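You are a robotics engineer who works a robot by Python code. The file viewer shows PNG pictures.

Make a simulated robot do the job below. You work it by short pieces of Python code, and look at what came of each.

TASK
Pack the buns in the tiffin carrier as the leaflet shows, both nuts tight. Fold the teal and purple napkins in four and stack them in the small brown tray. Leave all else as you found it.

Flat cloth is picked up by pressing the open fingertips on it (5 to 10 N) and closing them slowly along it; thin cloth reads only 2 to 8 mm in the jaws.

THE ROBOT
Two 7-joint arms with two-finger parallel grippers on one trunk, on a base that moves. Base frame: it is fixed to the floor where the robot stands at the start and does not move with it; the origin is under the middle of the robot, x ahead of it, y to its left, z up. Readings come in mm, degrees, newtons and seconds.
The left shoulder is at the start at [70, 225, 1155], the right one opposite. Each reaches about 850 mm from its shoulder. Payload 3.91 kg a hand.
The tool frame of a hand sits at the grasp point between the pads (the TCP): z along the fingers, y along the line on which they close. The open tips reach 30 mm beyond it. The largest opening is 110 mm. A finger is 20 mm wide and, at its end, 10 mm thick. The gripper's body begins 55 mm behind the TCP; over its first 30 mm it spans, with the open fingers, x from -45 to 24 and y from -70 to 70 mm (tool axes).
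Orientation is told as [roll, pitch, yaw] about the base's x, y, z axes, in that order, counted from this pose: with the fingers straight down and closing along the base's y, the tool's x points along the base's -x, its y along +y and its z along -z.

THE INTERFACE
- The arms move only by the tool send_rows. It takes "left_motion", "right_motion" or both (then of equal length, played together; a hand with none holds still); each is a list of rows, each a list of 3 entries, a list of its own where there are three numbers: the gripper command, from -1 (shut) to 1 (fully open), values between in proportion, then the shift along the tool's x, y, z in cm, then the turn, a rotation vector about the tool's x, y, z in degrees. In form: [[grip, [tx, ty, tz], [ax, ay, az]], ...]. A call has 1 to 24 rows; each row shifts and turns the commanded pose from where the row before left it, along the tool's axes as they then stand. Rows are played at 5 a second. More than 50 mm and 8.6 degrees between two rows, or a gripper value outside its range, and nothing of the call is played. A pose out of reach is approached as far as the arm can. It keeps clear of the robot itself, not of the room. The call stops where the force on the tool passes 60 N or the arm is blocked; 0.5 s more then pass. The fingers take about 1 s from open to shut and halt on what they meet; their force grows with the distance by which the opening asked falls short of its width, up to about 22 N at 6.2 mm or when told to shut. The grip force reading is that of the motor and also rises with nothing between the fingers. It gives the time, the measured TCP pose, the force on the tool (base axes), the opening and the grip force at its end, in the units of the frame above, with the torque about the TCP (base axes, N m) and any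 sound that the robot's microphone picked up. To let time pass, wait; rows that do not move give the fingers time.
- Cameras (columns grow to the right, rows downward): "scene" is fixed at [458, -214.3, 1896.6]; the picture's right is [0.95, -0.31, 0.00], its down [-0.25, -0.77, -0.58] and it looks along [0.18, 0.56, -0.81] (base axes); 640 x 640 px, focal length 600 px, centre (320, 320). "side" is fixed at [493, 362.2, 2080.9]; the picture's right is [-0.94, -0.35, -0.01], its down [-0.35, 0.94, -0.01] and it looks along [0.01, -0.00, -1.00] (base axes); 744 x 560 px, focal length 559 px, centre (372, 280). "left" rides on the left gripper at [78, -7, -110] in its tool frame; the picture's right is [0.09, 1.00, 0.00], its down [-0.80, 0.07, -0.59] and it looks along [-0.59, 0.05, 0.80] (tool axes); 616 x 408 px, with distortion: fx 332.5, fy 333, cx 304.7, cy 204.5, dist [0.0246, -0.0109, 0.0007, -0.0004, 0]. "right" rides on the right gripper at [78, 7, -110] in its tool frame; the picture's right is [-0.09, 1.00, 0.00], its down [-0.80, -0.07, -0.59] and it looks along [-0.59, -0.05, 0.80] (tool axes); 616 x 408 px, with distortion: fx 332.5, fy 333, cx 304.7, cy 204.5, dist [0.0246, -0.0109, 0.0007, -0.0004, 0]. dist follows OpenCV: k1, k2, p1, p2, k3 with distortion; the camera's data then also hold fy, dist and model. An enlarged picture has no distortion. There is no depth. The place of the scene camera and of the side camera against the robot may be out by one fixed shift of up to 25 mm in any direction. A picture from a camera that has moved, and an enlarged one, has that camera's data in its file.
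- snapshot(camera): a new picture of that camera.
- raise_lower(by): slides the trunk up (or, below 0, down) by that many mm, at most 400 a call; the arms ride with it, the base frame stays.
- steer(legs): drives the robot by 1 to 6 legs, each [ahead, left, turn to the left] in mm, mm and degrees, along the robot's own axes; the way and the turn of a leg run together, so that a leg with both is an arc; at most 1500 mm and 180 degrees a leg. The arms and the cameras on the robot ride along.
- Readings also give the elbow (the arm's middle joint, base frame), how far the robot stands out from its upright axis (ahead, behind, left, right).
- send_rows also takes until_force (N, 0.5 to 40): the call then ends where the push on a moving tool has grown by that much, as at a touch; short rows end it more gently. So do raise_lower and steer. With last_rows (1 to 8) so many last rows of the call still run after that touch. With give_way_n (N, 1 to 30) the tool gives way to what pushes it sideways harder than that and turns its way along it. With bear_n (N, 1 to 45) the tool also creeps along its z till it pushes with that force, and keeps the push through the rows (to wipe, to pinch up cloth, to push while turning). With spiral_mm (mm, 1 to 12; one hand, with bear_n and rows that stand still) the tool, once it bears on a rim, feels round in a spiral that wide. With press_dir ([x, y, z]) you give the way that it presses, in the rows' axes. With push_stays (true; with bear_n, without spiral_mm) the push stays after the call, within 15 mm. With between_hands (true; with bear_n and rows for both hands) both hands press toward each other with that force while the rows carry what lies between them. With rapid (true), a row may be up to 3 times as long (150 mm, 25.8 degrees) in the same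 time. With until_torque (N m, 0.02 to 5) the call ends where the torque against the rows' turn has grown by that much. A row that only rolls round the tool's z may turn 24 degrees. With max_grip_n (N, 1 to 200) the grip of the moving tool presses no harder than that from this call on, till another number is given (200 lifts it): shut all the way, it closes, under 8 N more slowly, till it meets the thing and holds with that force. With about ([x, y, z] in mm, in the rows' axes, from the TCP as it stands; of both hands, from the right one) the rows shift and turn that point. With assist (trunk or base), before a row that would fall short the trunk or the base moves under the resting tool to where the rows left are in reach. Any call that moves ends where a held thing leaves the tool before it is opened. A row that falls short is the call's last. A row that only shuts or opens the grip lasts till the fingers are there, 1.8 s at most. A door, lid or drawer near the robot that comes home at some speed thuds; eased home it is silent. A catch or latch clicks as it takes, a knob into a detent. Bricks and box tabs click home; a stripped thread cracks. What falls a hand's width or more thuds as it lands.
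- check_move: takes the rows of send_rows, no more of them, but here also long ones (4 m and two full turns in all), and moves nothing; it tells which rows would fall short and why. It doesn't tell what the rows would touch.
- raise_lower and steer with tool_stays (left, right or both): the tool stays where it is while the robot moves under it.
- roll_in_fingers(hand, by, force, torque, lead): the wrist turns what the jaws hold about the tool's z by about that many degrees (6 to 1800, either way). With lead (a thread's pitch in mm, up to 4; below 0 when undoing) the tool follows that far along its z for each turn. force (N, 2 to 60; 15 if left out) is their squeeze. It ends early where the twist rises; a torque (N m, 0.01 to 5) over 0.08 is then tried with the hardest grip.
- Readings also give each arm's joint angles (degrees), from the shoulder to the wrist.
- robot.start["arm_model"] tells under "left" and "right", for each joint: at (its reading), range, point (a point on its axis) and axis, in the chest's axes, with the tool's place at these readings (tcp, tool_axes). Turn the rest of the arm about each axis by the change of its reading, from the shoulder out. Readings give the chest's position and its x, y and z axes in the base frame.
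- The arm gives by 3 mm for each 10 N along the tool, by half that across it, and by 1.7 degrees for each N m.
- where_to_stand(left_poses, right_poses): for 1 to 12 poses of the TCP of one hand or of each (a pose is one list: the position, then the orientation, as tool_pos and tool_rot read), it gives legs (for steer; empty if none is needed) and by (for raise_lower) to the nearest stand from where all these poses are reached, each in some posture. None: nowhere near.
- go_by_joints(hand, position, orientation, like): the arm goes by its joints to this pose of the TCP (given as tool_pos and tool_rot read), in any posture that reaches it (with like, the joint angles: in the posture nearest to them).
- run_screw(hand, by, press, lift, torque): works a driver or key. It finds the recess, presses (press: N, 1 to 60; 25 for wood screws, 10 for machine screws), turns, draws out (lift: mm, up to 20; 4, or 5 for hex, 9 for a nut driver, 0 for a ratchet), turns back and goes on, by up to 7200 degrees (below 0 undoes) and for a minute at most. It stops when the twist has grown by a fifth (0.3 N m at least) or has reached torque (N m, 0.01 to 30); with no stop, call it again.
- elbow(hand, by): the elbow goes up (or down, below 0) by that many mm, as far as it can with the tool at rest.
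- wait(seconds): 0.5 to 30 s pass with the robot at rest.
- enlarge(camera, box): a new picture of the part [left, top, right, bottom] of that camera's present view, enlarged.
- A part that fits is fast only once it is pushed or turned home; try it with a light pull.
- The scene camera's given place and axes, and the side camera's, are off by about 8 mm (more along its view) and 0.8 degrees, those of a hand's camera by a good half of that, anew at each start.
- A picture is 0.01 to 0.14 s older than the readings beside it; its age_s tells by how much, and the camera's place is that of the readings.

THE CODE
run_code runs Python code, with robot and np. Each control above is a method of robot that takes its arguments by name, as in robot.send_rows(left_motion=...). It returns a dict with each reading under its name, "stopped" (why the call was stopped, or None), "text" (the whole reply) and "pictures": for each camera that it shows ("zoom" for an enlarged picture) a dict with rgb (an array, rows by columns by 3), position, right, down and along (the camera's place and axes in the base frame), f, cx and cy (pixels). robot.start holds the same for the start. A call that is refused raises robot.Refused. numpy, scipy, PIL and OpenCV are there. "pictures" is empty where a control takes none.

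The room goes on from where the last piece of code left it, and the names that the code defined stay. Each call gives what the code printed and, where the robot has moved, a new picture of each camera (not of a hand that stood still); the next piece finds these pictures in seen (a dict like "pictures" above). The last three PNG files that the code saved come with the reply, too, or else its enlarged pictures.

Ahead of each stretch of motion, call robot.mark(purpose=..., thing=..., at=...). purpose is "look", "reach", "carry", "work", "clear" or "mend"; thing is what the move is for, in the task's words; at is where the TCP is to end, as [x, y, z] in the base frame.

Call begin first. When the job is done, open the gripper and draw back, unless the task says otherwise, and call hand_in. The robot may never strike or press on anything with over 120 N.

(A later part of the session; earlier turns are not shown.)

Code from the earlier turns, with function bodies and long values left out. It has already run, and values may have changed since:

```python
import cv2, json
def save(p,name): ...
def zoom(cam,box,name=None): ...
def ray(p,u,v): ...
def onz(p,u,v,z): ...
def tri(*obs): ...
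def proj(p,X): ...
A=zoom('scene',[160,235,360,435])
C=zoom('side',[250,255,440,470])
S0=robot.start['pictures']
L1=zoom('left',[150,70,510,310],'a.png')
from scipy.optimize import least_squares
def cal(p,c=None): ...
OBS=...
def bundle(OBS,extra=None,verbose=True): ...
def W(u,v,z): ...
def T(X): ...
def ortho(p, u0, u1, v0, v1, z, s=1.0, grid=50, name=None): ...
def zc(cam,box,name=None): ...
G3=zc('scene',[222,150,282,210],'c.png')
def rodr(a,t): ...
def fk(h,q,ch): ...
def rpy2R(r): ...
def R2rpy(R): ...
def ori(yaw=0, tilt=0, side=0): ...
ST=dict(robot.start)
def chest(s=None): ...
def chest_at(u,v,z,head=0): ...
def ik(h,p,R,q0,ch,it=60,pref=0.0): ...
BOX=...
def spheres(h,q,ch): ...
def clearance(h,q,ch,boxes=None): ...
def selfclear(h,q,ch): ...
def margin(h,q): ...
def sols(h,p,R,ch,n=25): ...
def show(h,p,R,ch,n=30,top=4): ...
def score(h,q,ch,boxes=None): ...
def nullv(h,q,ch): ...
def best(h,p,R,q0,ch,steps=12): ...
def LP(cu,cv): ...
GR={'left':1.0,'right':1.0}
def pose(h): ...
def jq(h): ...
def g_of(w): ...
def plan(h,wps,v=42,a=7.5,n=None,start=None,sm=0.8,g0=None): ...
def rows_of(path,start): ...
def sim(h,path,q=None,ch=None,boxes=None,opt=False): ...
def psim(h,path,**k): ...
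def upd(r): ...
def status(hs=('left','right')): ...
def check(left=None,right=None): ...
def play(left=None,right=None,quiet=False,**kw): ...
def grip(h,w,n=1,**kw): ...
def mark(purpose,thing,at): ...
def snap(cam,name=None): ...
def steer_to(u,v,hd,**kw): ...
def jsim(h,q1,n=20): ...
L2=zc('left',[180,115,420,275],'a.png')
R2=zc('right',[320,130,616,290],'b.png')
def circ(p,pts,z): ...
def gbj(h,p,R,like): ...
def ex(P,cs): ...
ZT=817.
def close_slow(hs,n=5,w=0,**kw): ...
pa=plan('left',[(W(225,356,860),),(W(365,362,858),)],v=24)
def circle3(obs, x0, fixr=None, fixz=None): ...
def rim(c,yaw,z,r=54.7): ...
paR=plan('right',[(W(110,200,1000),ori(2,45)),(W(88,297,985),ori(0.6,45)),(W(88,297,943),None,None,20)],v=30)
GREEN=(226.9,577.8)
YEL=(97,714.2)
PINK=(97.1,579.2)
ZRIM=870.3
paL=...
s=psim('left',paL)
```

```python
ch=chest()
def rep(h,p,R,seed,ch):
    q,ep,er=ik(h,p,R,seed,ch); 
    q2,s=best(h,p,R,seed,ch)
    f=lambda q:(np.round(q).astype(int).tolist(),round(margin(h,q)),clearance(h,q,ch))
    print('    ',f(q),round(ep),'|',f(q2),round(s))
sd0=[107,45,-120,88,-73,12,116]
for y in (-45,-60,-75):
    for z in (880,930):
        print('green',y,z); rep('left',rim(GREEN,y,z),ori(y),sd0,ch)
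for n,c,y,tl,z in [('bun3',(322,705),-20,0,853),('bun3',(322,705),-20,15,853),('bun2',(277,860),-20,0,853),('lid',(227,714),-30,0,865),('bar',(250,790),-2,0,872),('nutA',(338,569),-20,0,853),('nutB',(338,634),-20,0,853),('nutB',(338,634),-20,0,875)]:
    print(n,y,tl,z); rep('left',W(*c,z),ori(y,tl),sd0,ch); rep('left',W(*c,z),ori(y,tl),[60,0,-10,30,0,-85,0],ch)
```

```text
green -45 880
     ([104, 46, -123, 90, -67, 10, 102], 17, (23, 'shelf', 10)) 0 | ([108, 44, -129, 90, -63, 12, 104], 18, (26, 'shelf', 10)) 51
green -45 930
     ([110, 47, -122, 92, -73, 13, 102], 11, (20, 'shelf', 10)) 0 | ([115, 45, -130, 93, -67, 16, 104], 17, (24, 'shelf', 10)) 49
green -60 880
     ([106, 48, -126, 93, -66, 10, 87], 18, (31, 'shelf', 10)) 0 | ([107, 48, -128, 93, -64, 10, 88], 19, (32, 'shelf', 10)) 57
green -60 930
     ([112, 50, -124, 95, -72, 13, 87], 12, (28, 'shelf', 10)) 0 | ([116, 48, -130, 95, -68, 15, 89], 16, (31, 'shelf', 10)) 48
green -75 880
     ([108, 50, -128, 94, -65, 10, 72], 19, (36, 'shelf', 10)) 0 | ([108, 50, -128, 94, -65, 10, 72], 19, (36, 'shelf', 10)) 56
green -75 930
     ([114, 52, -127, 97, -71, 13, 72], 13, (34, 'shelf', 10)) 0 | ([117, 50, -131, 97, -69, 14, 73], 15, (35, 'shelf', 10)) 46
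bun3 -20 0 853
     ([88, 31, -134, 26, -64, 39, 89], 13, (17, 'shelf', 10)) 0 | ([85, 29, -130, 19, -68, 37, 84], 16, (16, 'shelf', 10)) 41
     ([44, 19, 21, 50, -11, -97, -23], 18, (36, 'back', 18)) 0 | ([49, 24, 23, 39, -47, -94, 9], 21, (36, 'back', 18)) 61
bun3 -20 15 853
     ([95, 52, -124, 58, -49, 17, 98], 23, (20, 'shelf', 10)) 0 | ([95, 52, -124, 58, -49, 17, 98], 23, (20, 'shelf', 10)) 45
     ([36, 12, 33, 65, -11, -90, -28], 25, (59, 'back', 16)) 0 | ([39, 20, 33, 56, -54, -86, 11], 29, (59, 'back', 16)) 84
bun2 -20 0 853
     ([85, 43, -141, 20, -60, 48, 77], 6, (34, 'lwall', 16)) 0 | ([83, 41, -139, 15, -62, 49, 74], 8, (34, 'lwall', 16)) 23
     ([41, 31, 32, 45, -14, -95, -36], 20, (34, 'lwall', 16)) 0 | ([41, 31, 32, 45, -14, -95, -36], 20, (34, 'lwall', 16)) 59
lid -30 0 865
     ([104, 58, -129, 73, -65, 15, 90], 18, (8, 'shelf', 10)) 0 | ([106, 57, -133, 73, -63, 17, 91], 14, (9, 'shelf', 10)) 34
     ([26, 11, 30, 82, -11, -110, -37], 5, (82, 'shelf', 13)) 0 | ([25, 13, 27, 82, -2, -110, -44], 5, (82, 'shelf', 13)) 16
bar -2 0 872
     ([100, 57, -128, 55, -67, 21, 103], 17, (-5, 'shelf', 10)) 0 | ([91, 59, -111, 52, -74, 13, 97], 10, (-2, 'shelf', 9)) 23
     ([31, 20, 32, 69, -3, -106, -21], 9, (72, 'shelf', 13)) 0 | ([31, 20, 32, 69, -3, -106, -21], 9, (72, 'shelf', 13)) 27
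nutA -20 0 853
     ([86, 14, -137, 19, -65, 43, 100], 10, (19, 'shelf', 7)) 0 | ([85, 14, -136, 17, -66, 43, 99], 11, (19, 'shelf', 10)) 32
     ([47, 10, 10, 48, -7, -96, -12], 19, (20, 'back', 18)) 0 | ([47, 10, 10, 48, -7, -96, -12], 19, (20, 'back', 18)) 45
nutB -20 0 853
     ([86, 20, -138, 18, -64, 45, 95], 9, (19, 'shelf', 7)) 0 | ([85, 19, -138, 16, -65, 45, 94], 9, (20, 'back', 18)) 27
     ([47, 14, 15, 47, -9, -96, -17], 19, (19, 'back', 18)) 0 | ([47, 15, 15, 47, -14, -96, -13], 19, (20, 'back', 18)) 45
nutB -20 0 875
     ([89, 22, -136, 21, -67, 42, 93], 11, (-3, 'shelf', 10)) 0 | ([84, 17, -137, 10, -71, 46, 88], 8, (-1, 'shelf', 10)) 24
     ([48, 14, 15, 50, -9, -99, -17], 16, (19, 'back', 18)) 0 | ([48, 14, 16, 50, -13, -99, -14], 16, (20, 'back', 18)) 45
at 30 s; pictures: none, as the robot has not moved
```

```python
c0,Rc=chest(); CU,CV=88,365
L=[('green',rim(GREEN,-60,880),ori(-60)),('g_top',W(CU-55,CV,1055),ori(-90)),('g_low',W(CU-55,CV,880),ori(-90)),('bun3',W(322,705,853),ori(-20)),('bun3t',W(308,700,855),ori(-20,25)),('b_top',W(CU,CV,1040),ori(-55)),('yel',rim(YEL,-30,880),ori(-30)),('pink',rim(PINK,-45,880),ori(-45)),
   ('bun2',W(277,860,853),ori(-20)),('bun2t',W(266,860,855),ori(-10,20)),('bun1',W(180,858,853),ori(-20)),('lid',W(227,714,865),ori(-30)),('bar',W(250,790,872),ori(-2)),('barp',W(CU,CV,1060),ori(-90)),('nutA',W(338,569,853),ori(-20)),('nutB',W(338,634,853),ori(-20)),('nR',W(CU,CV-68,1025),ori(-90))]
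for dz in (0,-70,-140,-200):
    ch=(c0+[0,0,dz],Rc); print(dz)
    for n,p,R in L:
        q,s=best('left',p,R,sd0,ch); print('   ',n,round(s),np.round(q).astype(int).tolist(),round(margin('left',q)),clearance('left',q,ch),clearance('left',q,ch,{'s':BOX['shelf']})[0])
```

```text
0
    green 57 [107, 48, -128, 93, -64, 10, 88] 19 (32, 'shelf', 10) 32
    g_top 69 [138, 24, -123, 117, -61, 34, 103] 23 (154, 'shelf', 16) 154
    g_low 70 [107, 23, -123, 111, -61, 6, 99] 23 (107, 'table', 16) 167
    bun3 41 [85, 29, -130, 19, -68, 37, 84] 16 (16, 'shelf', 10) 16
    bun3t 74 [85, 66, -106, 72, -45, 3, 93] 39 (49, 'shelf', 10) 49
    b_top 62 [133, 22, -126, 106, -62, 33, 129] 21 (105, 'shelf', 16) 105
    yel 32 [120, 81, -136, 115, -73, -3, 106] 11 (48, 'lwall', 3) 127
    pink 53 [111, 58, -129, 120, -66, -1, 117] 18 (107, 'table', 17) 135
    bun2 23 [83, 41, -139, 15, -62, 49, 74] 8 (34, 'lwall', 16) 35
    bun2t 49 [100, 73, -129, 63, -43, 16, 93] 18 (24, 'lwall', 16) 90
    bun1 52 [103, 73, -129, 66, -67, 14, 79] 17 (36, 'lwall', 16) 72
    lid 34 [106, 57, -133, 73, -63, 17, 91] 14 (9, 'shelf', 10) 9
    bar 23 [91, 59, -111, 52, -74, 13, 97] 10 (-2, 'shelf', 9) -2
    barp 61 [135, 22, -125, 105, -64, 35, 93] 20 (99, 'shelf', 16) 99
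    nutA 32 [85, 14, -136, 17, -66, 43, 99] 11 (19, 'shelf', 10) 19
    nutB 27 [85, 19, -138, 16, -65, 45, 94] 9 (20, 'back', 18) 20
    nR 69 [127, 11, -123, 96, -61, 34, 98] 23 (113, 'shelf', 16) 113
-70
    green 45 [119, 48, -131, 96, -69, 17, 89] 15 (39, 'shelf', 10) 39
    g_top 64 [149, 23, -123, 113, -62, 46, 101] 21 (154, 'shelf', 16) 154
    g_low 70 [121, 23, -124, 116, -59, 17, 103] 23 (107, 'table', 16) 181
    bun3 36 [98, 34, -135, 33, -72, 37, 87] 12 (16, 'shelf', 10) 16
    bun3t 74 [100, 68, -114, 77, -52, 5, 96] 32 (49, 'shelf', 10) 49
    b_top 58 [142, 20, -126, 103, -65, 44, 126] 19 (105, 'shelf', 16) 105
    yel 0 [143, 82, -146, 119, -84, 4, 108] 0 (44, 'lwall', 3) 133
    pink 39 [127, 58, -133, 125, -71, 10, 120] 13 (107, 'table', 17) 147
    bun2 25 [93, 43, -139, 18, -74, 45, 65] 8 (34, 'lwall', 16) 35
    bun2t 49 [112, 76, -127, 66, -57, 13, 88] 20 (24, 'lwall', 16) 87
    bun1 23 [122, 74, -138, 69, -76, 14, 77] 8 (35, 'lwall', 16) 71
    lid 34 [117, 58, -135, 76, -72, 18, 90] 12 (9, 'shelf', 10) 9
    bar 20 [109, 58, -128, 57, -77, 20, 100] 7 (-5, 'shelf', 10) -5
    barp 58 [146, 19, -128, 102, -64, 47, 91] 19 (99, 'shelf', 16) 99
    nutA 36 [96, 19, -135, 29, -72, 40, 99] 12 (18, 'shelf', 10) 18
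    nutB 33 [96, 24, -136, 27, -72, 41, 92] 11 (18, 'shelf', 10) 18
    nR 67 [137, 9, -124, 94, -62, 44, 96] 22 (113, 'shelf', 16) 113
-140
    green 32 [131, 45, -135, 97, -73, 26, 89] 11 (48, 'shelf', 10) 48
    g_top 43 [156, 20, -122, 106, -69, 56, 93] 14 (154, 'shelf', 16) 154
    g_low 71 [133, 24, -123, 117, -60, 28, 104] 24 (107, 'table', 16) 197
    bun3 16 [106, 32, -140, 32, -79, 43, 83] 5 (19, 'shelf', 10) 19
    bun3t 74 [115, 68, -121, 79, -59, 8, 97] 25 (49, 'shelf', 10) 49
    b_top 52 [152, 16, -130, 98, -67, 55, 121] 17 (105, 'shelf', 16) 105
    yel -32 [150, 71, -147, 117, -84, 15, 112] 0 (64, 'lwall', 3) 127
    pink 29 [143, 56, -137, 126, -74, 22, 121] 10 (107, 'table', 16) 163
    bun2 0 [102, 42, -147, 19, -82, 49, 61] 0 (34, 'lwall', 16) 37
    bun2t 48 [124, 76, -129, 65, -68, 12, 85] 16 (24, 'lwall', 16) 86
    bun1 0 [137, 71, -147, 69, -84, 17, 76] 0 (36, 'lwall', 16) 70
    lid 16 [129, 56, -142, 77, -77, 24, 89] 5 (12, 'shelf', 10) 12
    bar 12 [124, 54, -142, 58, -80, 29, 100] 4 (-5, 'shelf', 10) -5
    barp 46 [155, 14, -131, 96, -67, 59, 84] 15 (99, 'shelf', 16) 99
    nutA 20 [104, 17, -140, 30, -77, 46, 96] 7 (20, 'back', 18) 21
    nutB 13 [102, 21, -142, 24, -80, 48, 87] 4 (19, 'back', 18) 22
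    nR 60 [146, 6, -127, 89, -63, 56, 92] 20 (113, 'shelf', 16) 113
-200
    green 22 [140, 42, -138, 95, -77, 34, 86] 7 (57, 'shelf', 10) 57
    g_top 24 [162, 15, -125, 97, -76, 66, 82] 8 (154, 'shelf', 16) 154
    g_low 68 [142, 24, -123, 116, -61, 38, 103] 23 (107, 'table', 16) 201
    bun3 -5 [112, 29, -147, 30, -84, 49, 78] 0 (24, 'shelf', 10) 24
    bun3t 56 [128, 65, -128, 78, -64, 13, 99] 19 (51, 'shelf', 10) 51
    b_top 36 [158, 11, -133, 89, -72, 65, 112] 12 (105, 'shelf', 16) 105
    yel -99 [170, 62, -147, 128, -84, 29, 126] 0 (79, 'lwall', 3) 186
    pink 21 [154, 52, -138, 124, -77, 32, 119] 7 (107, 'table', 16) 177
    bun2 -17 [116, 46, -147, 31, -84, 41, 63] 0 (39, 'lwall', 16) 40
    bun2t 29 [137, 72, -137, 63, -74, 15, 84] 10 (24, 'lwall', 16) 85
    bun1 -45 [138, 67, -147, 64, -84, 21, 74] 0 (38, 'lwall', 16) 79
    lid 4 [137, 51, -146, 74, -82, 30, 86] 1 (15, 'shelf', 10) 15
    bar -9 [131, 51, -147, 57, -84, 33, 98] 0 (3, 'shelf', 10) 3
    barp 30 [160, 8, -136, 86, -74, 70, 73] 10 (99, 'shelf', 16) 99
    nutA -16 [106, 12, -147, 21, -84, 55, 86] 0 (19, 'back', 18) 29
    nutB -29 [105, 18, -147, 18, -84, 55, 78] 0 (16, 'back', 16) 28
    nR 48 [153, 2, -130, 82, -68, 66, 84] 16 (113, 'shelf', 16) 113
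at 30 s; pictures: none, as the robot has not moved
```

```python
g=cal(G3); X,_=tri((g,116,230),(cal(S0['side']),280.5,424.5)); o,d=ray(g,122,297); t=((X-o)[:2]@d[:2])/(d[:2]@d[:2]); print('shelf',T(X),T(o+t*d))
paL=plan('left',[(W(362,362,860),None,g_of(45),42,2.5),(W(310,368,885),None,None),(W(200,415,915),ori(-25,22),None),(W(172,505,932),ori(-50,5),g_of(34)),(rim(GREEN,-60,918),ori(-60))])
s=psim('left',paL)
if s['clear'][0]>15:
    mark('clear','teal napkin',rim(GREEN,-60,918)); play(left=paL)
    mark('carry','tiffin carrier frame',W(88,297,934)); play(right=paR)
    r=play(right=plan('right',[(W(88,297,926),)],v=3,sm=0.2),until_force=7)
```

```text
shelf [ 265.8  768.5 1197.1] [ 265.9  768.4 1182.9]
left 15 {'q': [111, 49, -125, 94, -70, 12, 87], 'clear': (24, 'shelf', 10, 4), 'margin': 14, 'err': np.float64(0.1)}
stopped: None ["left joints allow a turn about the tool's z of: [260.0, -90.0]"]
left T [179.3 551.  918. ] rpy [ -0.2   0.  -60.1] w 33.4 gf 0.1 F [ 3.4 -3.4  1.9] M [0.64, 0.36, -0.07] q [111, 50, -124, 95, -71, 12, 88] (31, 'shelf', 10)
stopped: None ["right joints allow a turn about the tool's z of: [220.0, -290.0]"]
right T [ 87.5 298.2 942.9] rpy [ -0.2 -45.    1. ] w 5.8 gf 22.1 F [-0.7 -0.5 -5.4] M [-0.21, -0.03, -0.13] q [77, 21, -89, 113, -76, -56, 157] (135, 'table', 15)
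stopped: stopped in row 6 (right hand): the force on the tool changed by as much as was asked; the commanded pose now lies on the row's line, as far along as the tool got ["right joints allow a turn about the tool's z of: [210.0, -270.0]", "stopped in row 6 (right hand): the force on the tool changed by as much as was asked; the commanded pose now lies on the row's line, as far along as the tool got"]
right T [ 87.8 296.8 934. ] rpy [  0.4 -45.    0.5] w 5.8 gf 22.0 F [ 1.1  0.7 -3.4] M [-0.56, -0.01, 0.25] q [76, 22, -90, 113, -72, -57, 154] (126, 'table', 15)
at 39 s; pictures: scene, right, left, side
```

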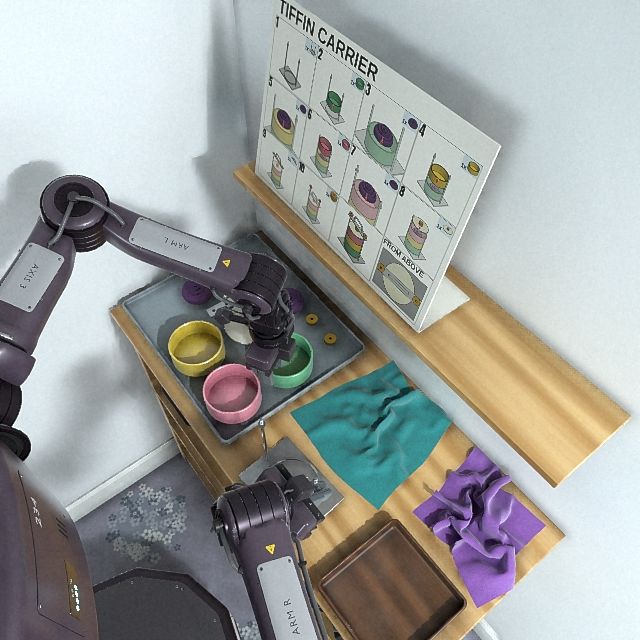

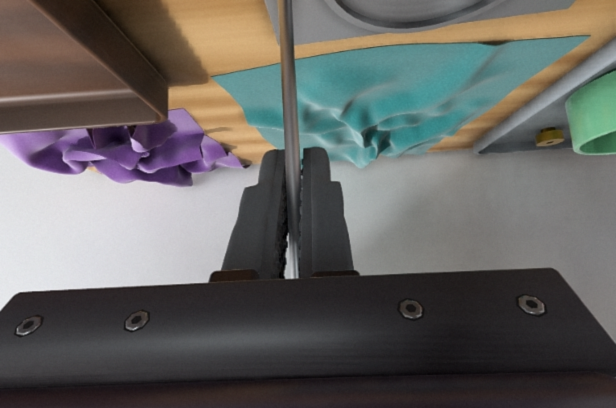

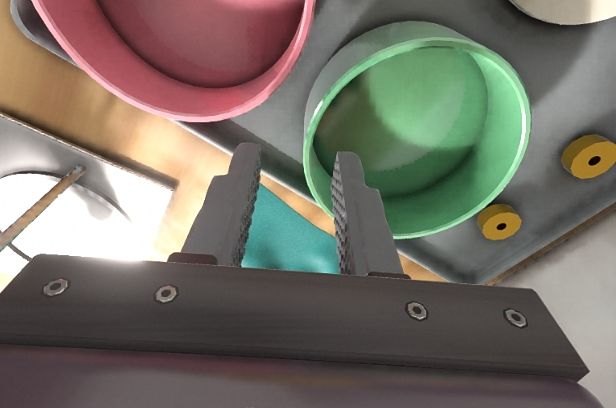

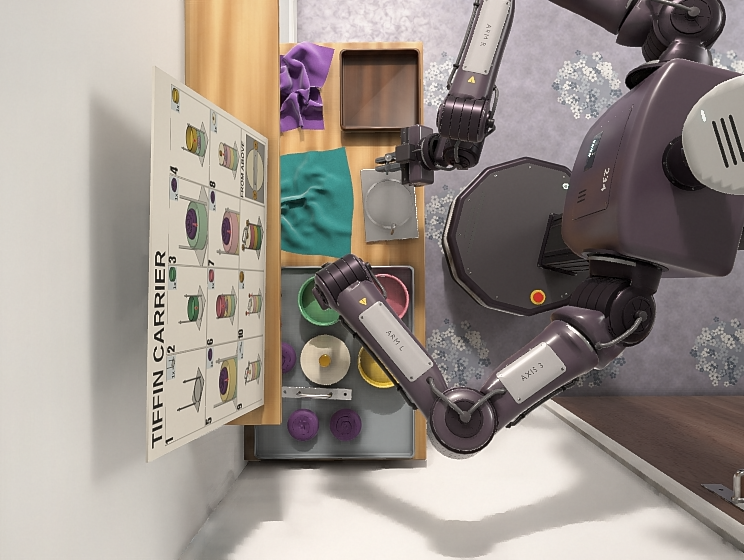

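```python
BOX['shelf']=([263,-200,1181],[420,772,1199])
for tgt,y,tl in [((20,180,960),55,45),((40,160,960),70,45),((30,170,975),60,40)]:
    pa=plan('right',[(W(87.8,296.8,932.8),None,-1,42,0.6),(None,None,g_of(40),42,2.2),(W(35,285,950),ori(8,45),g_of(80)),(W(*tgt),ori(y,tl),1.0)])
    psim('right',pa); check(right=pa)
```

```text
right 13 {'q': [82, 69, -94, 124, -39, 4, 74], 'clear': (123, 'table', 15, 1), 'margin': 12, 'err': np.float64(0.3)}
every row is in reach
right 15 {'q': [85, 63, -95, 111, -45, 21, 59], 'clear': (123, 'table', 15, 1), 'margin': 12, 'err': np.float64(0.3)}
every row is in reach
right 14 {'q': [85, 65, -90, 119, -49, 9, 72], 'clear': (123, 'table', 15, 1), 'margin': 12, 'err': np.float64(0.3)}
every row is in reach
at 39 s; pictures: scene, side
```

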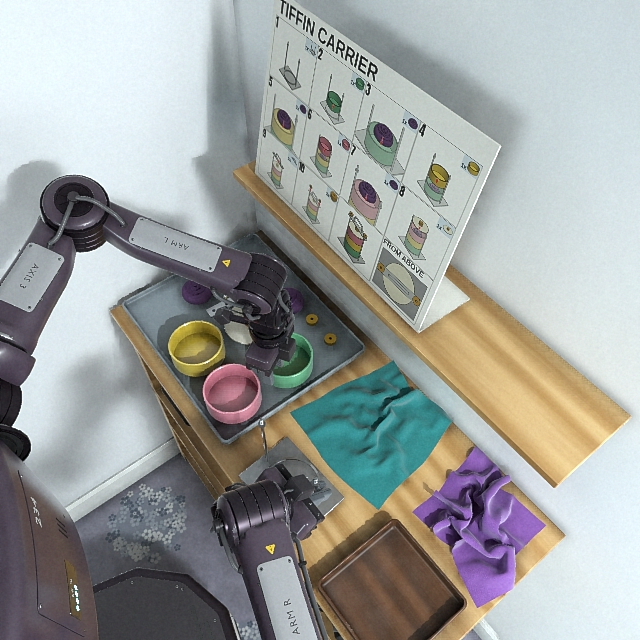

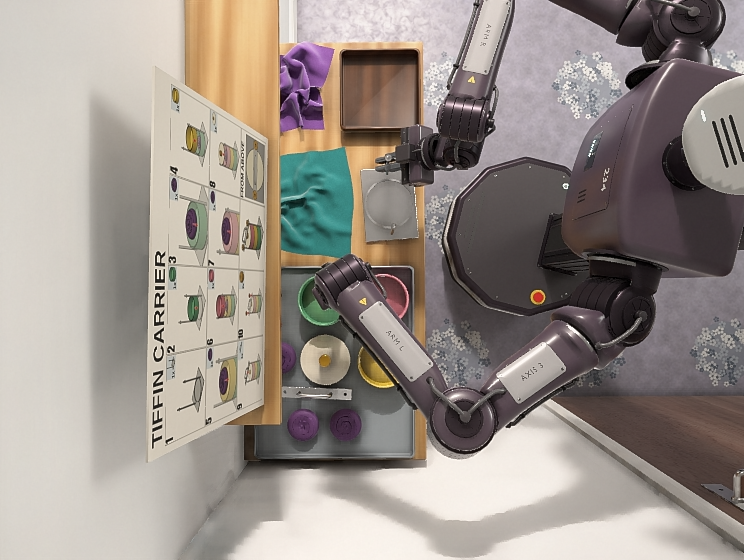

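```python
def release(h,w,dz=0):
    p,R=pose(h); p=p+[0,0,dz]
    pre=([(p,R,GR[h])] if dz else [])+[(p,R,g_of(w))]
    return pre,dict(start=(p,R),g0=g_of(w))
pre,kw=release('right',40,-1.0)
pa=pre+plan('right',[(W(28,293,950),ori(6,45),g_of(60)),(W(20,180,962),ori(55,47),1.0)],**kw)
mark('clear','tiffin carrier frame',W(20,180,962)); play(right=pa)
Lg=snap('left')
print(circle3([(Lg,[(303,160),(330,72),(430,38),(529,120),(480,212),(410,238)])],[226,578,870,56],fixr=56.2))
def draw(p,curves,name=None,s=2):
    im=cv2.resize(p['rgb'],None,fx=s,fy=s,interpolation=cv2.INTER_CUBIC); c=cal(p)
    for X in curves:
        for u,v in proj(c,X):
            if abs(u)<5000 and abs(v)<5000: cv2.circle(im,(int((u+.5)*s*16-8),int((v+.5)*s*16-8)),20,(255,0,0),-1,cv2.LINE_AA,4)
    if name: save(im,name)
    return im
def ring(c,z,r,n=48): a=np.linspace(0,2*np.pi,n,endpoint=False); return W(c[0],c[1],z)+r*np.c_[np.cos(a),np.sin(a),0*a]
def fingers(h):
    p,R=pose(h); w=ST[h+'_width']/2
    return np.array([p+R@np.array([x,y,z]) for x in (-10,10) for y in (-w,w) for z in (30,15,0,-15)])
draw(Lg,[ring(GREEN,ZRIM,56.2),ring(PINK,ZRIM,56.2),fingers('left')],'a.png')
```

```text
stopped: None ["right joints allow a turn about the tool's z of: [100.0, -250.0]"]
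right T [ 20.2 180.5 961.6] rpy [  0.  -46.7  54.7] w 109.8 gf 0.1 F [ 1.5  1.5 -0.7] M [-0.17, -0.09, 0.34] q [79, 70, -92, 125, -37, 4, 73] (151, 'table', 15)
(array([225.2, 579.4, 873.6,  56.2]), 4.08)
at 44 s; pictures: scene, right, side, a.png
```

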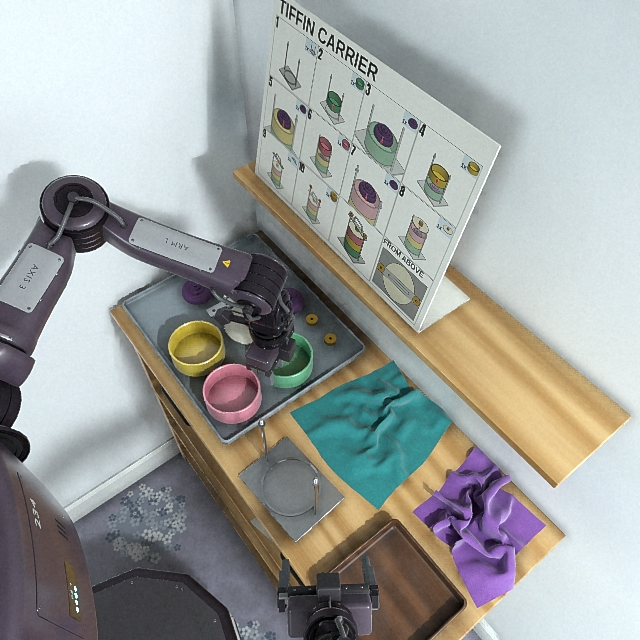

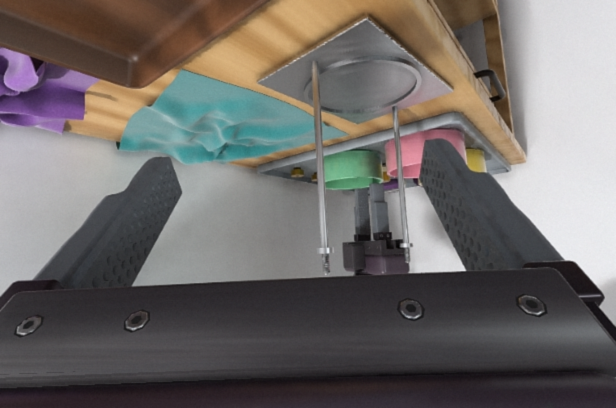

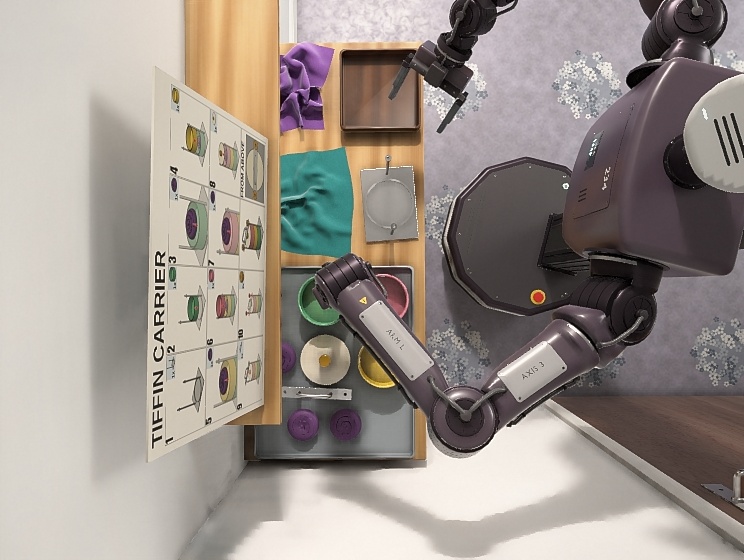

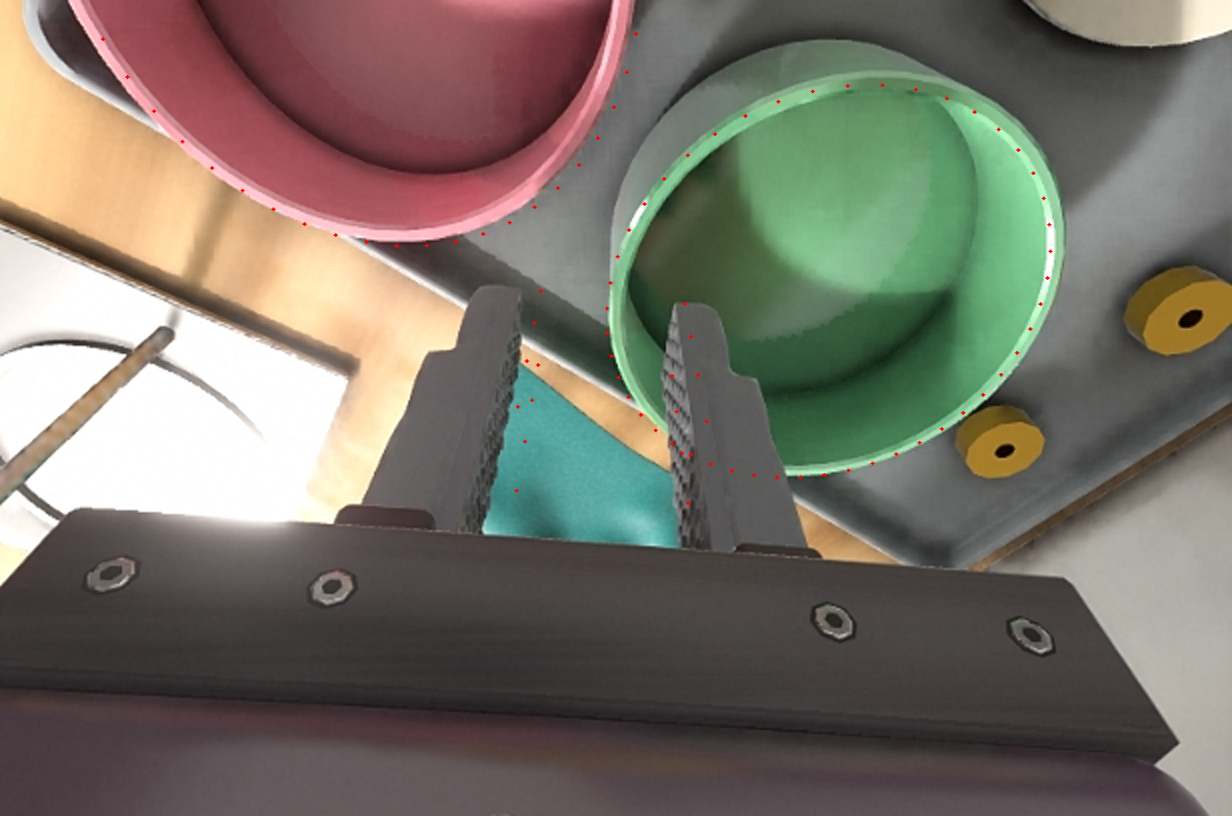

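```python
Lf=zc('left',[220,120,400,240],'a.png'); Rf=zc('right',[130,110,470,230],'b.png'); Rfr=zc('right',[240,5,470,285],'c.png'); Rn=snap('right')
def centroid_dark(p,u,v,r=9):
    im=p['rgb'].astype(float).mean(2); y,x=np.mgrid[int(v)-r-4:int(v)+r+5,int(u)-r-6:int(u)+r+7]; w=im[y,x]; w=np.clip(w-np.median(np.r_[w[0],w[-1]])-15,0,None)
    m=(w>0).astype(np.uint8); cs,_=cv2.findContours(m,cv2.RETR_EXTERNAL,cv2.CHAIN_APPROX_NONE); h=cv2.convexHull(np.vstack(cs)); M=cv2.moments(h)
    return (x[0,0]+M['m10']/M['m00'],y[0,0]+M['m01']/M['m00'])
SCL=[centroid_dark(S0['left'],*uv) for uv in [(55,287),(166,294),(416,311),(516,318)]]; SCR=[centroid_dark(S0['right'],*uv) for uv in [(29,325),(136,320),(411,309),(531,304)]]
print(np.round(SCL,1),np.round(SCR,1))
```

```text
[[ 55.1 286.8]
 [165.8 293.5]
 [416.9 310.4]
 [515.5 317.4]] [[ 28.2 324.8]
 [134.3 320.1]
 [410.9 309. ]
 [531.4 304.5]]
at 44 s; pictures: a.png, b.png, c.png
```

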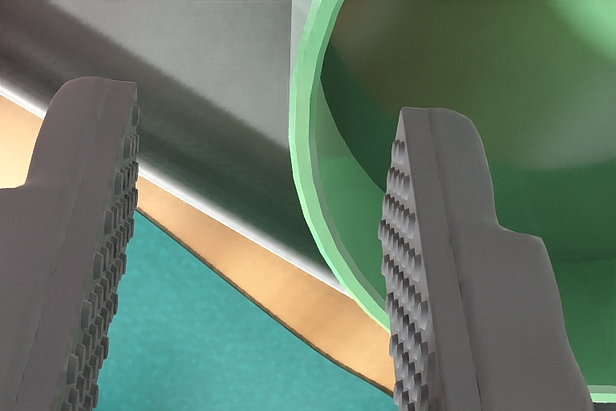

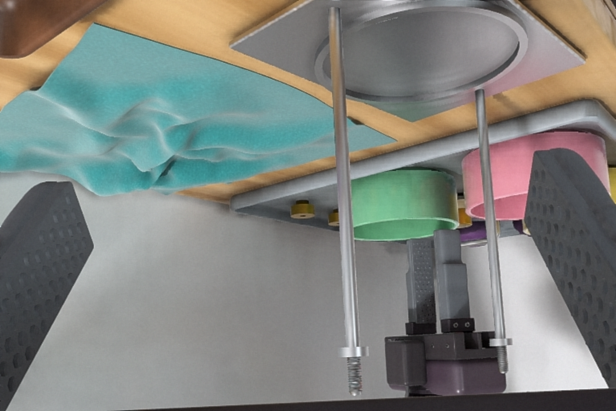

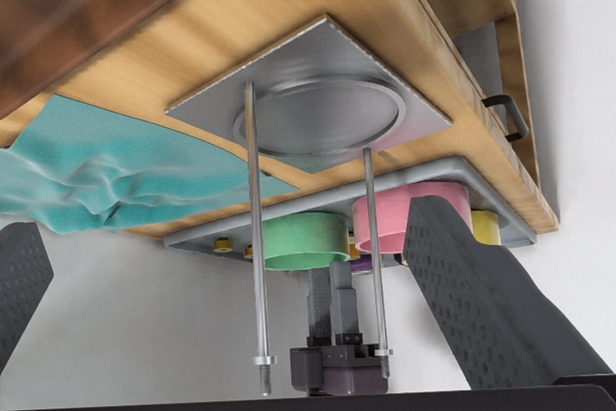

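```python
Sfr=zc('scene',[230,410,365,545],'a.png'); Dfr=zc('side',[345,148,435,248],'b.png'); Lfr=zc('left',[0,95,200,265],'c.png')
```

```text
at 44 s; pictures: a.png, b.png, c.png
```

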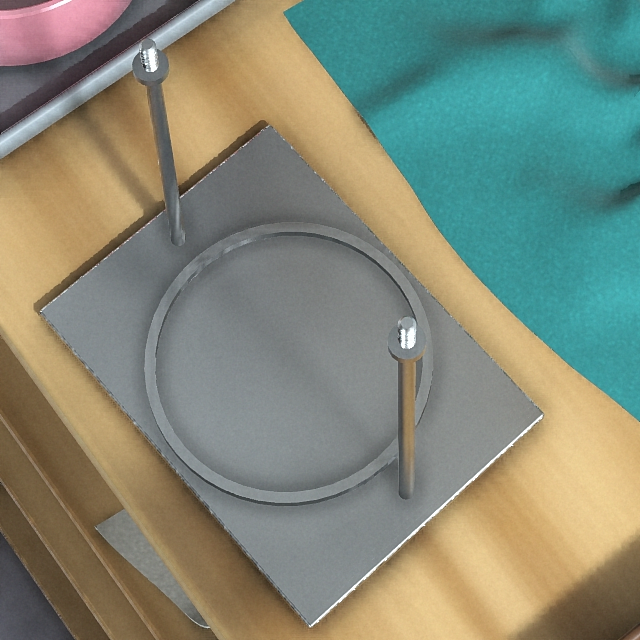

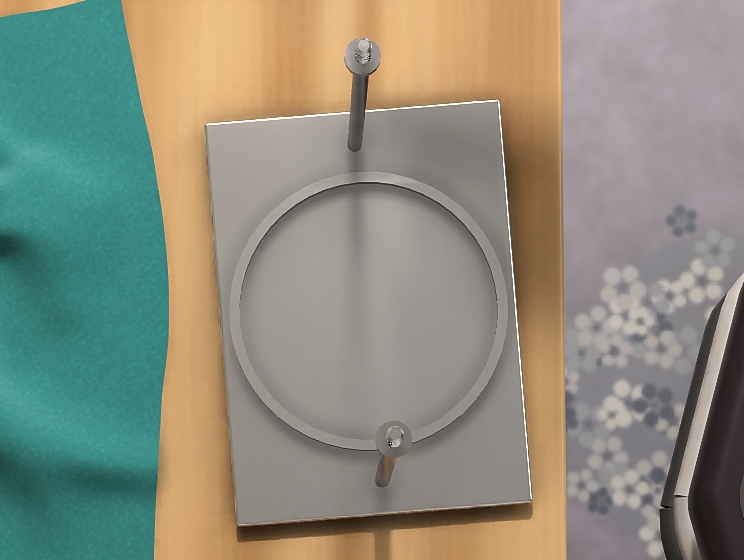

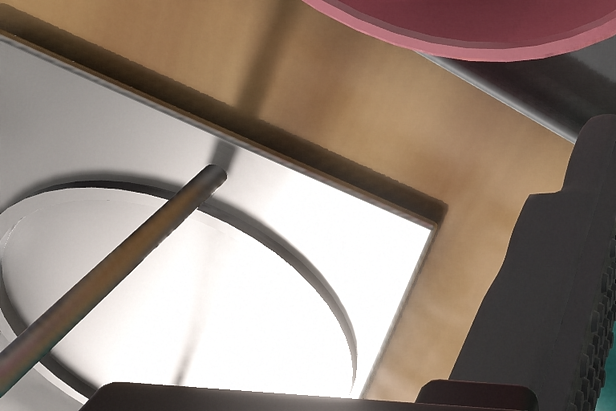

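```python
OBS.update({'FL':[(Sfr,39,312),(Dfr,532,501),(Rfr,453,122)],'FR':[(Sfr,311,626),(Dfr,499,100),(Rfr,327,13)],'BR':[(Sfr,543,414),(Dfr,205,124),(Rfr,163,110)],'BL':[(Sfr,267,124),(Dfr,238,525),(Lfr,437,226)],
 'Rt':[(Sfr,407,323),(Dfr,362.5,46),(Rf,355,393)],'Lt':[(Sfr,148.5,45),(Dfr,394,436),(Rf,503,372)],'Rb':[(Sfr,406,492),(Dfr,355,146),(Rf,335,9)],'Lb':[(Sfr,178,240),(Dfr,381,481),(Lfr,215,174),(Rf,479,91)]})
OBS['nutA'].append((Lg,502.5,225.5)); OBS['nutB'].append((Lg,595.5,159))
def intool(p,pos,R):
    q=dict(p); q['position']=R.T@(np.array(p['position'])-pos)
    for k in ('right','down','along'): q[k]=R.T@np.array(p[k])
    return q
s0=robot.start
tl=lambda p,h:intool(p,np.array(s0[h+'_tool_pos']),rpy2R(s0[h+'_tool_rot']))
TL0,TR0,TL1=tl(S0['left'],'left'),tl(S0['right'],'right'),tl(L1,'left'); TLf=intool(Lf,*pose('left')); TRf=intool(Rf,*pose('right'))
print(TL0['position'],TLf['position'],TR0['position'],TRf['position'])
for i in range(4): OBS['s%d'%i]=[(dict(TL0,sig=.7),SCL[i][0]+.5,SCL[i][1]+.5),(dict(TR0,sig=.7),SCR[i][0]+.5,SCR[i][1]+.5)]
FING=[(TLf,137,82,(10,-16.9,30)),(TLf,402,107,(10,16.9,30)),(TRf,70,182,(10,-55.1,30)),(TRf,93,248,(-10,-55.1,30)),(TRf,535,151,(10,55.1,30)),(TRf,523,218,(-10,55.1,30)),
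      (TL1,461,152,(10,55.2,30)),(TL1,444,211,(-10,55.2,30)),(TL1,41,113,(10,-55.2,30)),(TL1,49,176,(-10,-55.2,30))]
def ex(P,cs):
    z=[P[n][2] for n in ['t1','t2','t3','p1','p2']]; z2=[P[n][2] for n in ['pl1','pl2','rodRb','rodLb','FL','FR','BR','BL','Rb','Lb']]
    r=list((np.array(z)-np.mean(z))/1.0)+list((np.array(z2)-np.mean(z2))/.5)+[(P['holeN'][2]-P['holeF'][2])/.3,(P['nutA'][2]-P['nutB'][2])/.3,(P['Rt'][2]-P['Lt'][2])/.3,(P['Rt'][2]-P['rodRt'][2])/.4]
    for a,b in (('rodRt','rodRb'),('Rt','Rb'),('Lt','Lb')): r+=list((P[a]-P[b])[:2]/.5)
    for a,b in (('s0','s3'),('s1','s2')): r+=list((P[a]*[1,-1,1]-P[b])/.15)
    r+=[(P['s0'][0]-P['s1'][0])/.15,(P['s0'][2]-P['s1'][2])/.15]
    for p,u,v,X in FING: r+=list((proj(cal(p,cs[p['cam']]),X)[0]-[u,v])/(p['f']/170*0.5))
    r+=[(T(P['rodRb'])[1]-323.6)/.7]
    return r
P=bundle(OBS,ex)
for n in ['FL','FR','BR','BL','Rt','Lt','Rb','Lb','nutA','nutB','knob','holeN','holeF','t1']: print(n,T(P[n]))
for p,u,v,X in FING: print(proj(cal(p),X)[0]-[u,v],end=' ')
```

```text
[  78.5   -6.3 -109.9] [  78.7   -6.8 -110.1] [  78.5    6.4 -109.2] [  78.9    7.1 -109.9]
scene [-2.89, 0.31, -9.89, -0.01, 0.15, -0.64]
side [3.74, -8.66, -4.89, 0.09, 0.07, 0.45]
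left [3.59, -2.41, 4.7, -0.07, -0.11, -0.67]
right [3.58, -2.07, 9.63, 0.37, 0.1, -0.96]
knob [544.2 553.1 848.1] [[-0.1, -0.2], [-0.5, 0.4], [-0.1, 0.2], [-0.3, -0.5]]
holeN [475.4 611.1 826.1] [[0.0, 0.4], [-0.2, -0.4], [2.0, 0.6], [-0.6, -0.4]]
holeF [604.9 653.3 826.1] [[-0.1, 0.3], [-0.3, -0.2], [0.9, 0.0], [-0.4, -0.0]]
t1 [533.2  79.8 818.3] [[0.6, 0.4], [0.2, 0.3], [0.6, 0.2], [0.1, -0.7]]
t2 [621.6 323.6 817.4] [[0.3, 0.4], [-0.3, 0.1], [1.4, 0.5], [-0.2, 1.5], [-0.8, -1.3], [0.5, -0.2]]
t3 [469.1 237.6 818. ] [[0.1, 0.1], [-0.1, 0.1]]
p1 [727.6  64.2 818.2] [[-0.0, 0.0], [-0.5, 0.1], [-0.3, -0.1], [0.1, -0.3]]
p2 [ 769.1 -116.4  818.1] [[-0.1, 0.2], [-0.4, 0.2]]
pl1 [742.2 192.  823.1] [[-0.7, 1.5], [-0.5, -0.1], [0.6, 0.9], [0.5, 1.3], [1.0, 0.4]]
pl2 [676.  340.4 823.1] [[-0.1, -0.6], [0.6, -1.3]]
nutA [698.3 455.7 838.6] [[-0.1, -0.1], [-0.9, -0.2], [0.4, -0.6], [-0.4, 0.2], [0.7, -0.3]]
nutB [675.5 516.6 838.6] [[0.1, 0.1], [-0.1, -0.5], [-0.3, 0.1], [0.4, -0.0]]
rodRb [791.6 228.1 823.3] [[-0.1, -0.8], [-0.6, 0.2], [-0.5, -0.7]]
rodLb [736.8 352.6 823.3] [[-0.6, -0.7], [-1.1, -0.4]]
rodRt [791.4 228.7 997. ] [[-0.1, -0.1], [-0.4, 0.0]]
FL [441.8 221.9 823. ] [[0.4, 0.5], [0.2, 0.2], [0.3, 1.8]]
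FR [510.3  74.2 822.9] [[-0.8, 1.1], [-0.1, 0.1], [-1.0, 1.7]]
BR [618.4 124.2 823.1] [[0.4, 0.4], [0.2, 0.2], [0.3, 0.9]]
BL [549.8 272.5 823. ] [[1.8, -0.1], [-0.1, 1.9], [-1.3, 0.2]]
Rt [558.8 111.3 997. ] [[0.3, 0.0], [0.2, 0.5], [0.3, -0.1]]
Lt [501.9 234.9 996.9] [[-0.4, -0.3], [-0.1, -0.7], [0.7, -0.1]]
Rb [558.7 111.5 823.7] [[-0.6, -0.9], [-0.3, -0.7], [-0.7, -2.2]]
Lb [501.7 234.7 824.1] [[0.3, -1.0], [0.9, -1.1], [1.1, -0.4], [0.6, -1.8]]
s0 [ 26.2 -42.7 -65.4] [[0.5, 0.0], [-0.6, 0.1]]
s1 [ 26.2 -23.6 -65.4] [[-0.5, 0.0], [0.7, -0.0]]
s2 [ 26.2  23.5 -65.4] [[0.1, -0.1], [0.0, -0.0]]
s3 [ 26.2  42.8 -65.4] [[0.0, -0.1], [-0.1, 0.1]]
FL [ 17.9 441.  823. ]
FR [ 31.1 278.8 822.9]
BR [149.8 288.2 823.1]
BL [136.7 451.1 823. ]
Rt [ 89.5 296.8 997. ]
Lt [ 78.8 432.4 996.9]
Rb [ 89.4 297.  823.7]
Lb [ 78.5 432.3 824.1]
nutA [339.5 571.6 838.6]
nutB [339.1 636.6 838.6]
knob [228.6 716.3 848.1]
holeN [184.1 794.5 826.1]
holeF [320.1 789.3 826.1]
t1 [ 54.5 276.  818.3]
[6.2 0.9] [-1.1 -0.9] [ 2.  -2.4] [ 2.8 -0.3] [-1.7 -1. ] [-0.4  4.9] [ 1.2 -1.4] [-2.8  1.3] [-1.9 -0.4] [0.2 3.4]
at 44 s; pictures: none, as the robot has not moved
```

```python
ZT=818.5
print('ring out',circle3([(Dfr,[(230,311),(369,172),(508,311),(360,450)]),(Sfr,[(145,365),(290,222),(288,503)])],[84,365,828,57]))
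print('ring in',circle3([(Dfr,[(240,311),(369,183),(498,311),(360,440)]),(Sfr,[(156,365),(290,233),(288,492)])],[84,365,828,53]))
g=circle3([(A,[(314,385),(402,309),(490,385),(400,461)]),(C,[(250,117),(316,50),(382,117),(316,184)]),(L2,[(0,165),(128,270),(30,337)]),(R2,[(402,85),(480,141)]),(Lf,[(289,120),(310,10),(303,235),(370,330)]),(Lg,[(440,35.5),(533,120),(410,238)])],[226,578,868,56]); print('green',g)
y=circle3([(A,[(26,350),(114,274),(203,345),(114,422)]),(L1,[(214,155),(310,71),(407,150),(312,239)]),(C,[(405,279),(539,279),(472,346)])],[96,715,868,56]); print('yellow',y)
k=circle3([(A,[(137,492),(229,412),(321,488),(229,569)]),(C,[(404,118),(538,118),(471,185)]),(L1,[(100,131),(187,210),(105,281)]),(Lfr,[(510,61),(350,30)])],[96,580,868,56]); print('pink',k)
GREEN,YEL,PINK=g[0][:2],y[0][:2],k[0][:2]; ZRIM=g[0][2]
mark('reach','green tin',rim(GREEN,-60,ZRIM+8))
play(left=plan('left',[(rim(GREEN,-60,905,54.5),),(rim(GREEN,-60,ZRIM+8,54.5),)],v=16,sm=.5))
close_slow(['left'],3)
```

```text
ring out (array([ 83.9, 364.6, 827.7,  56. ]), 0.38)
ring in (array([ 83.9, 364.7, 826.9,  51.8]), 0.45)
green (array([228.9, 579.9, 871.5,  55.9]), 1.61)
yellow (array([ 98.8, 715.7, 868.8,  56.1]), 1.2)
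pink (array([ 98.8, 580.7, 871. ,  56.2]), 1.27)
stopped: None ["left joints allow a turn about the tool's z of: [260.0, -90.0]"]
left T [181.8 552.7 879.8] rpy [ -0.2   0.  -60.1] w 33.4 gf 0.1 F [ 4.2 -3.6  0.3] M [0.7, 0.42, 0.09] q [106, 48, -126, 92, -66, 10, 87] (37, 'shelf', 10)
None
left T [181.5 552.8 879.5] rpy [ -0.3   0.1 -60.1] w 3.5 gf 21.8 F [ 4.4 -3.3  1.7] M [0.58, 0.47, 0.01] q [106, 48, -126, 92, -66, 10, 87] (36, 'shelf', 10)
at 46 s; pictures: scene, left, side
```

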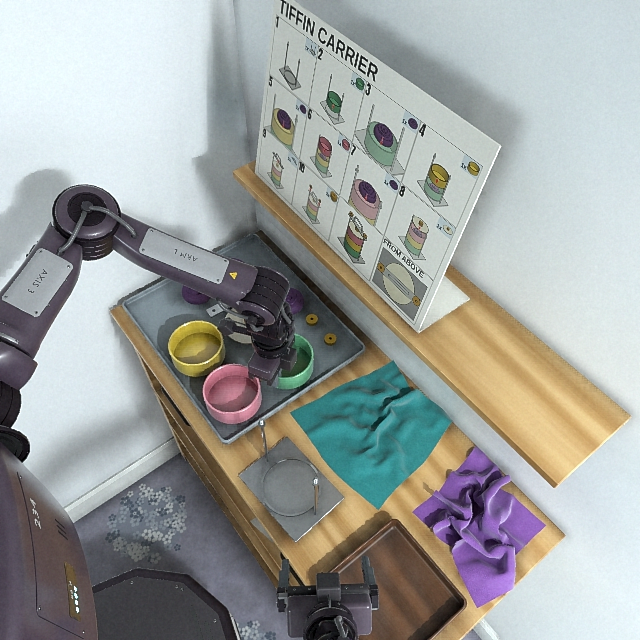

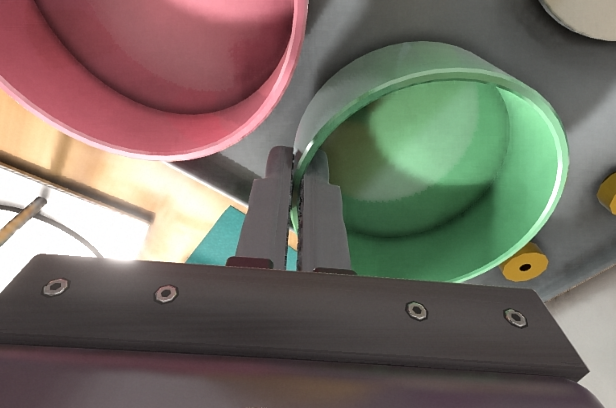

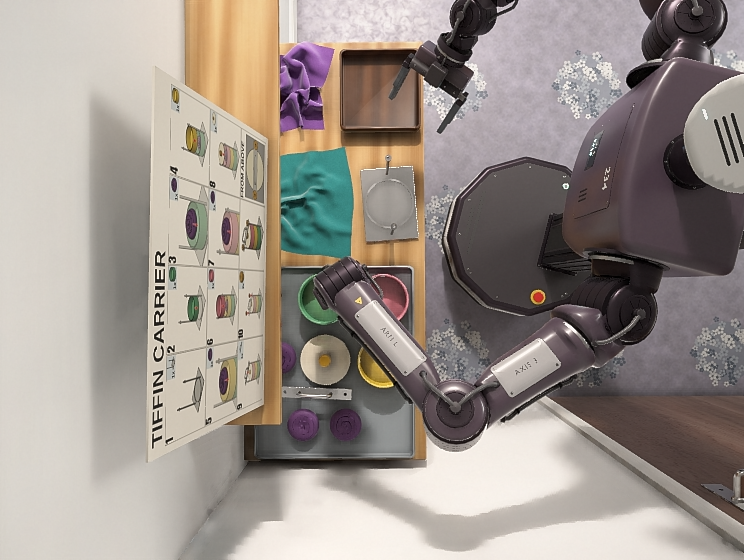

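```python
FC=np.array([83.9,364.7]); FY=4.6; YP=-90+FY
pa=plan('left',[(W(180,551,940),None,None,28),(W(150,525,1055),ori(-68)),(W(95,450,1075),ori(-78)),(rim(FC,YP,1068,54.5),ori(YP))],v=38)
s=psim('left',pa)
if s['clear'][0]>15:
    mark('carry','green tin',rim(FC,YP,880,54.5)); play(left=pa)
    Lh=snap('left'); Sh=zc('side',[345,148,435,248],'b.png'); Rh=snap('right'); Ch=zc('scene',[200,390,365,545],'c.png')
    draw(Lh,[ring(FC,1060,56),ring(FC,827.5,56),ring(FC,827.5,52),fingers('left')],'a.png')
```

```text
left 13 {'q': [125, 28, -106, 113, -79, 29, 103], 'clear': (30, 'shelf', 10, 1), 'margin': 0, 'err': np.float64(0.5)}
stopped: None ["left joints allow a turn about the tool's z of: [290.0, -70.0]"]
left T [  29.3  360.6 1067.7] rpy [  0.2   0.2 -85.4] w 3.5 gf 22.4 F [ 6.3 -4.   1.3] M [0.8, 0.74, 0.1] q [134, 25, -115, 115, -69, 33, 106] (163, 'shelf', 16)
at 50 s; pictures: scene, left, side, b.png, c.png, a.png
```

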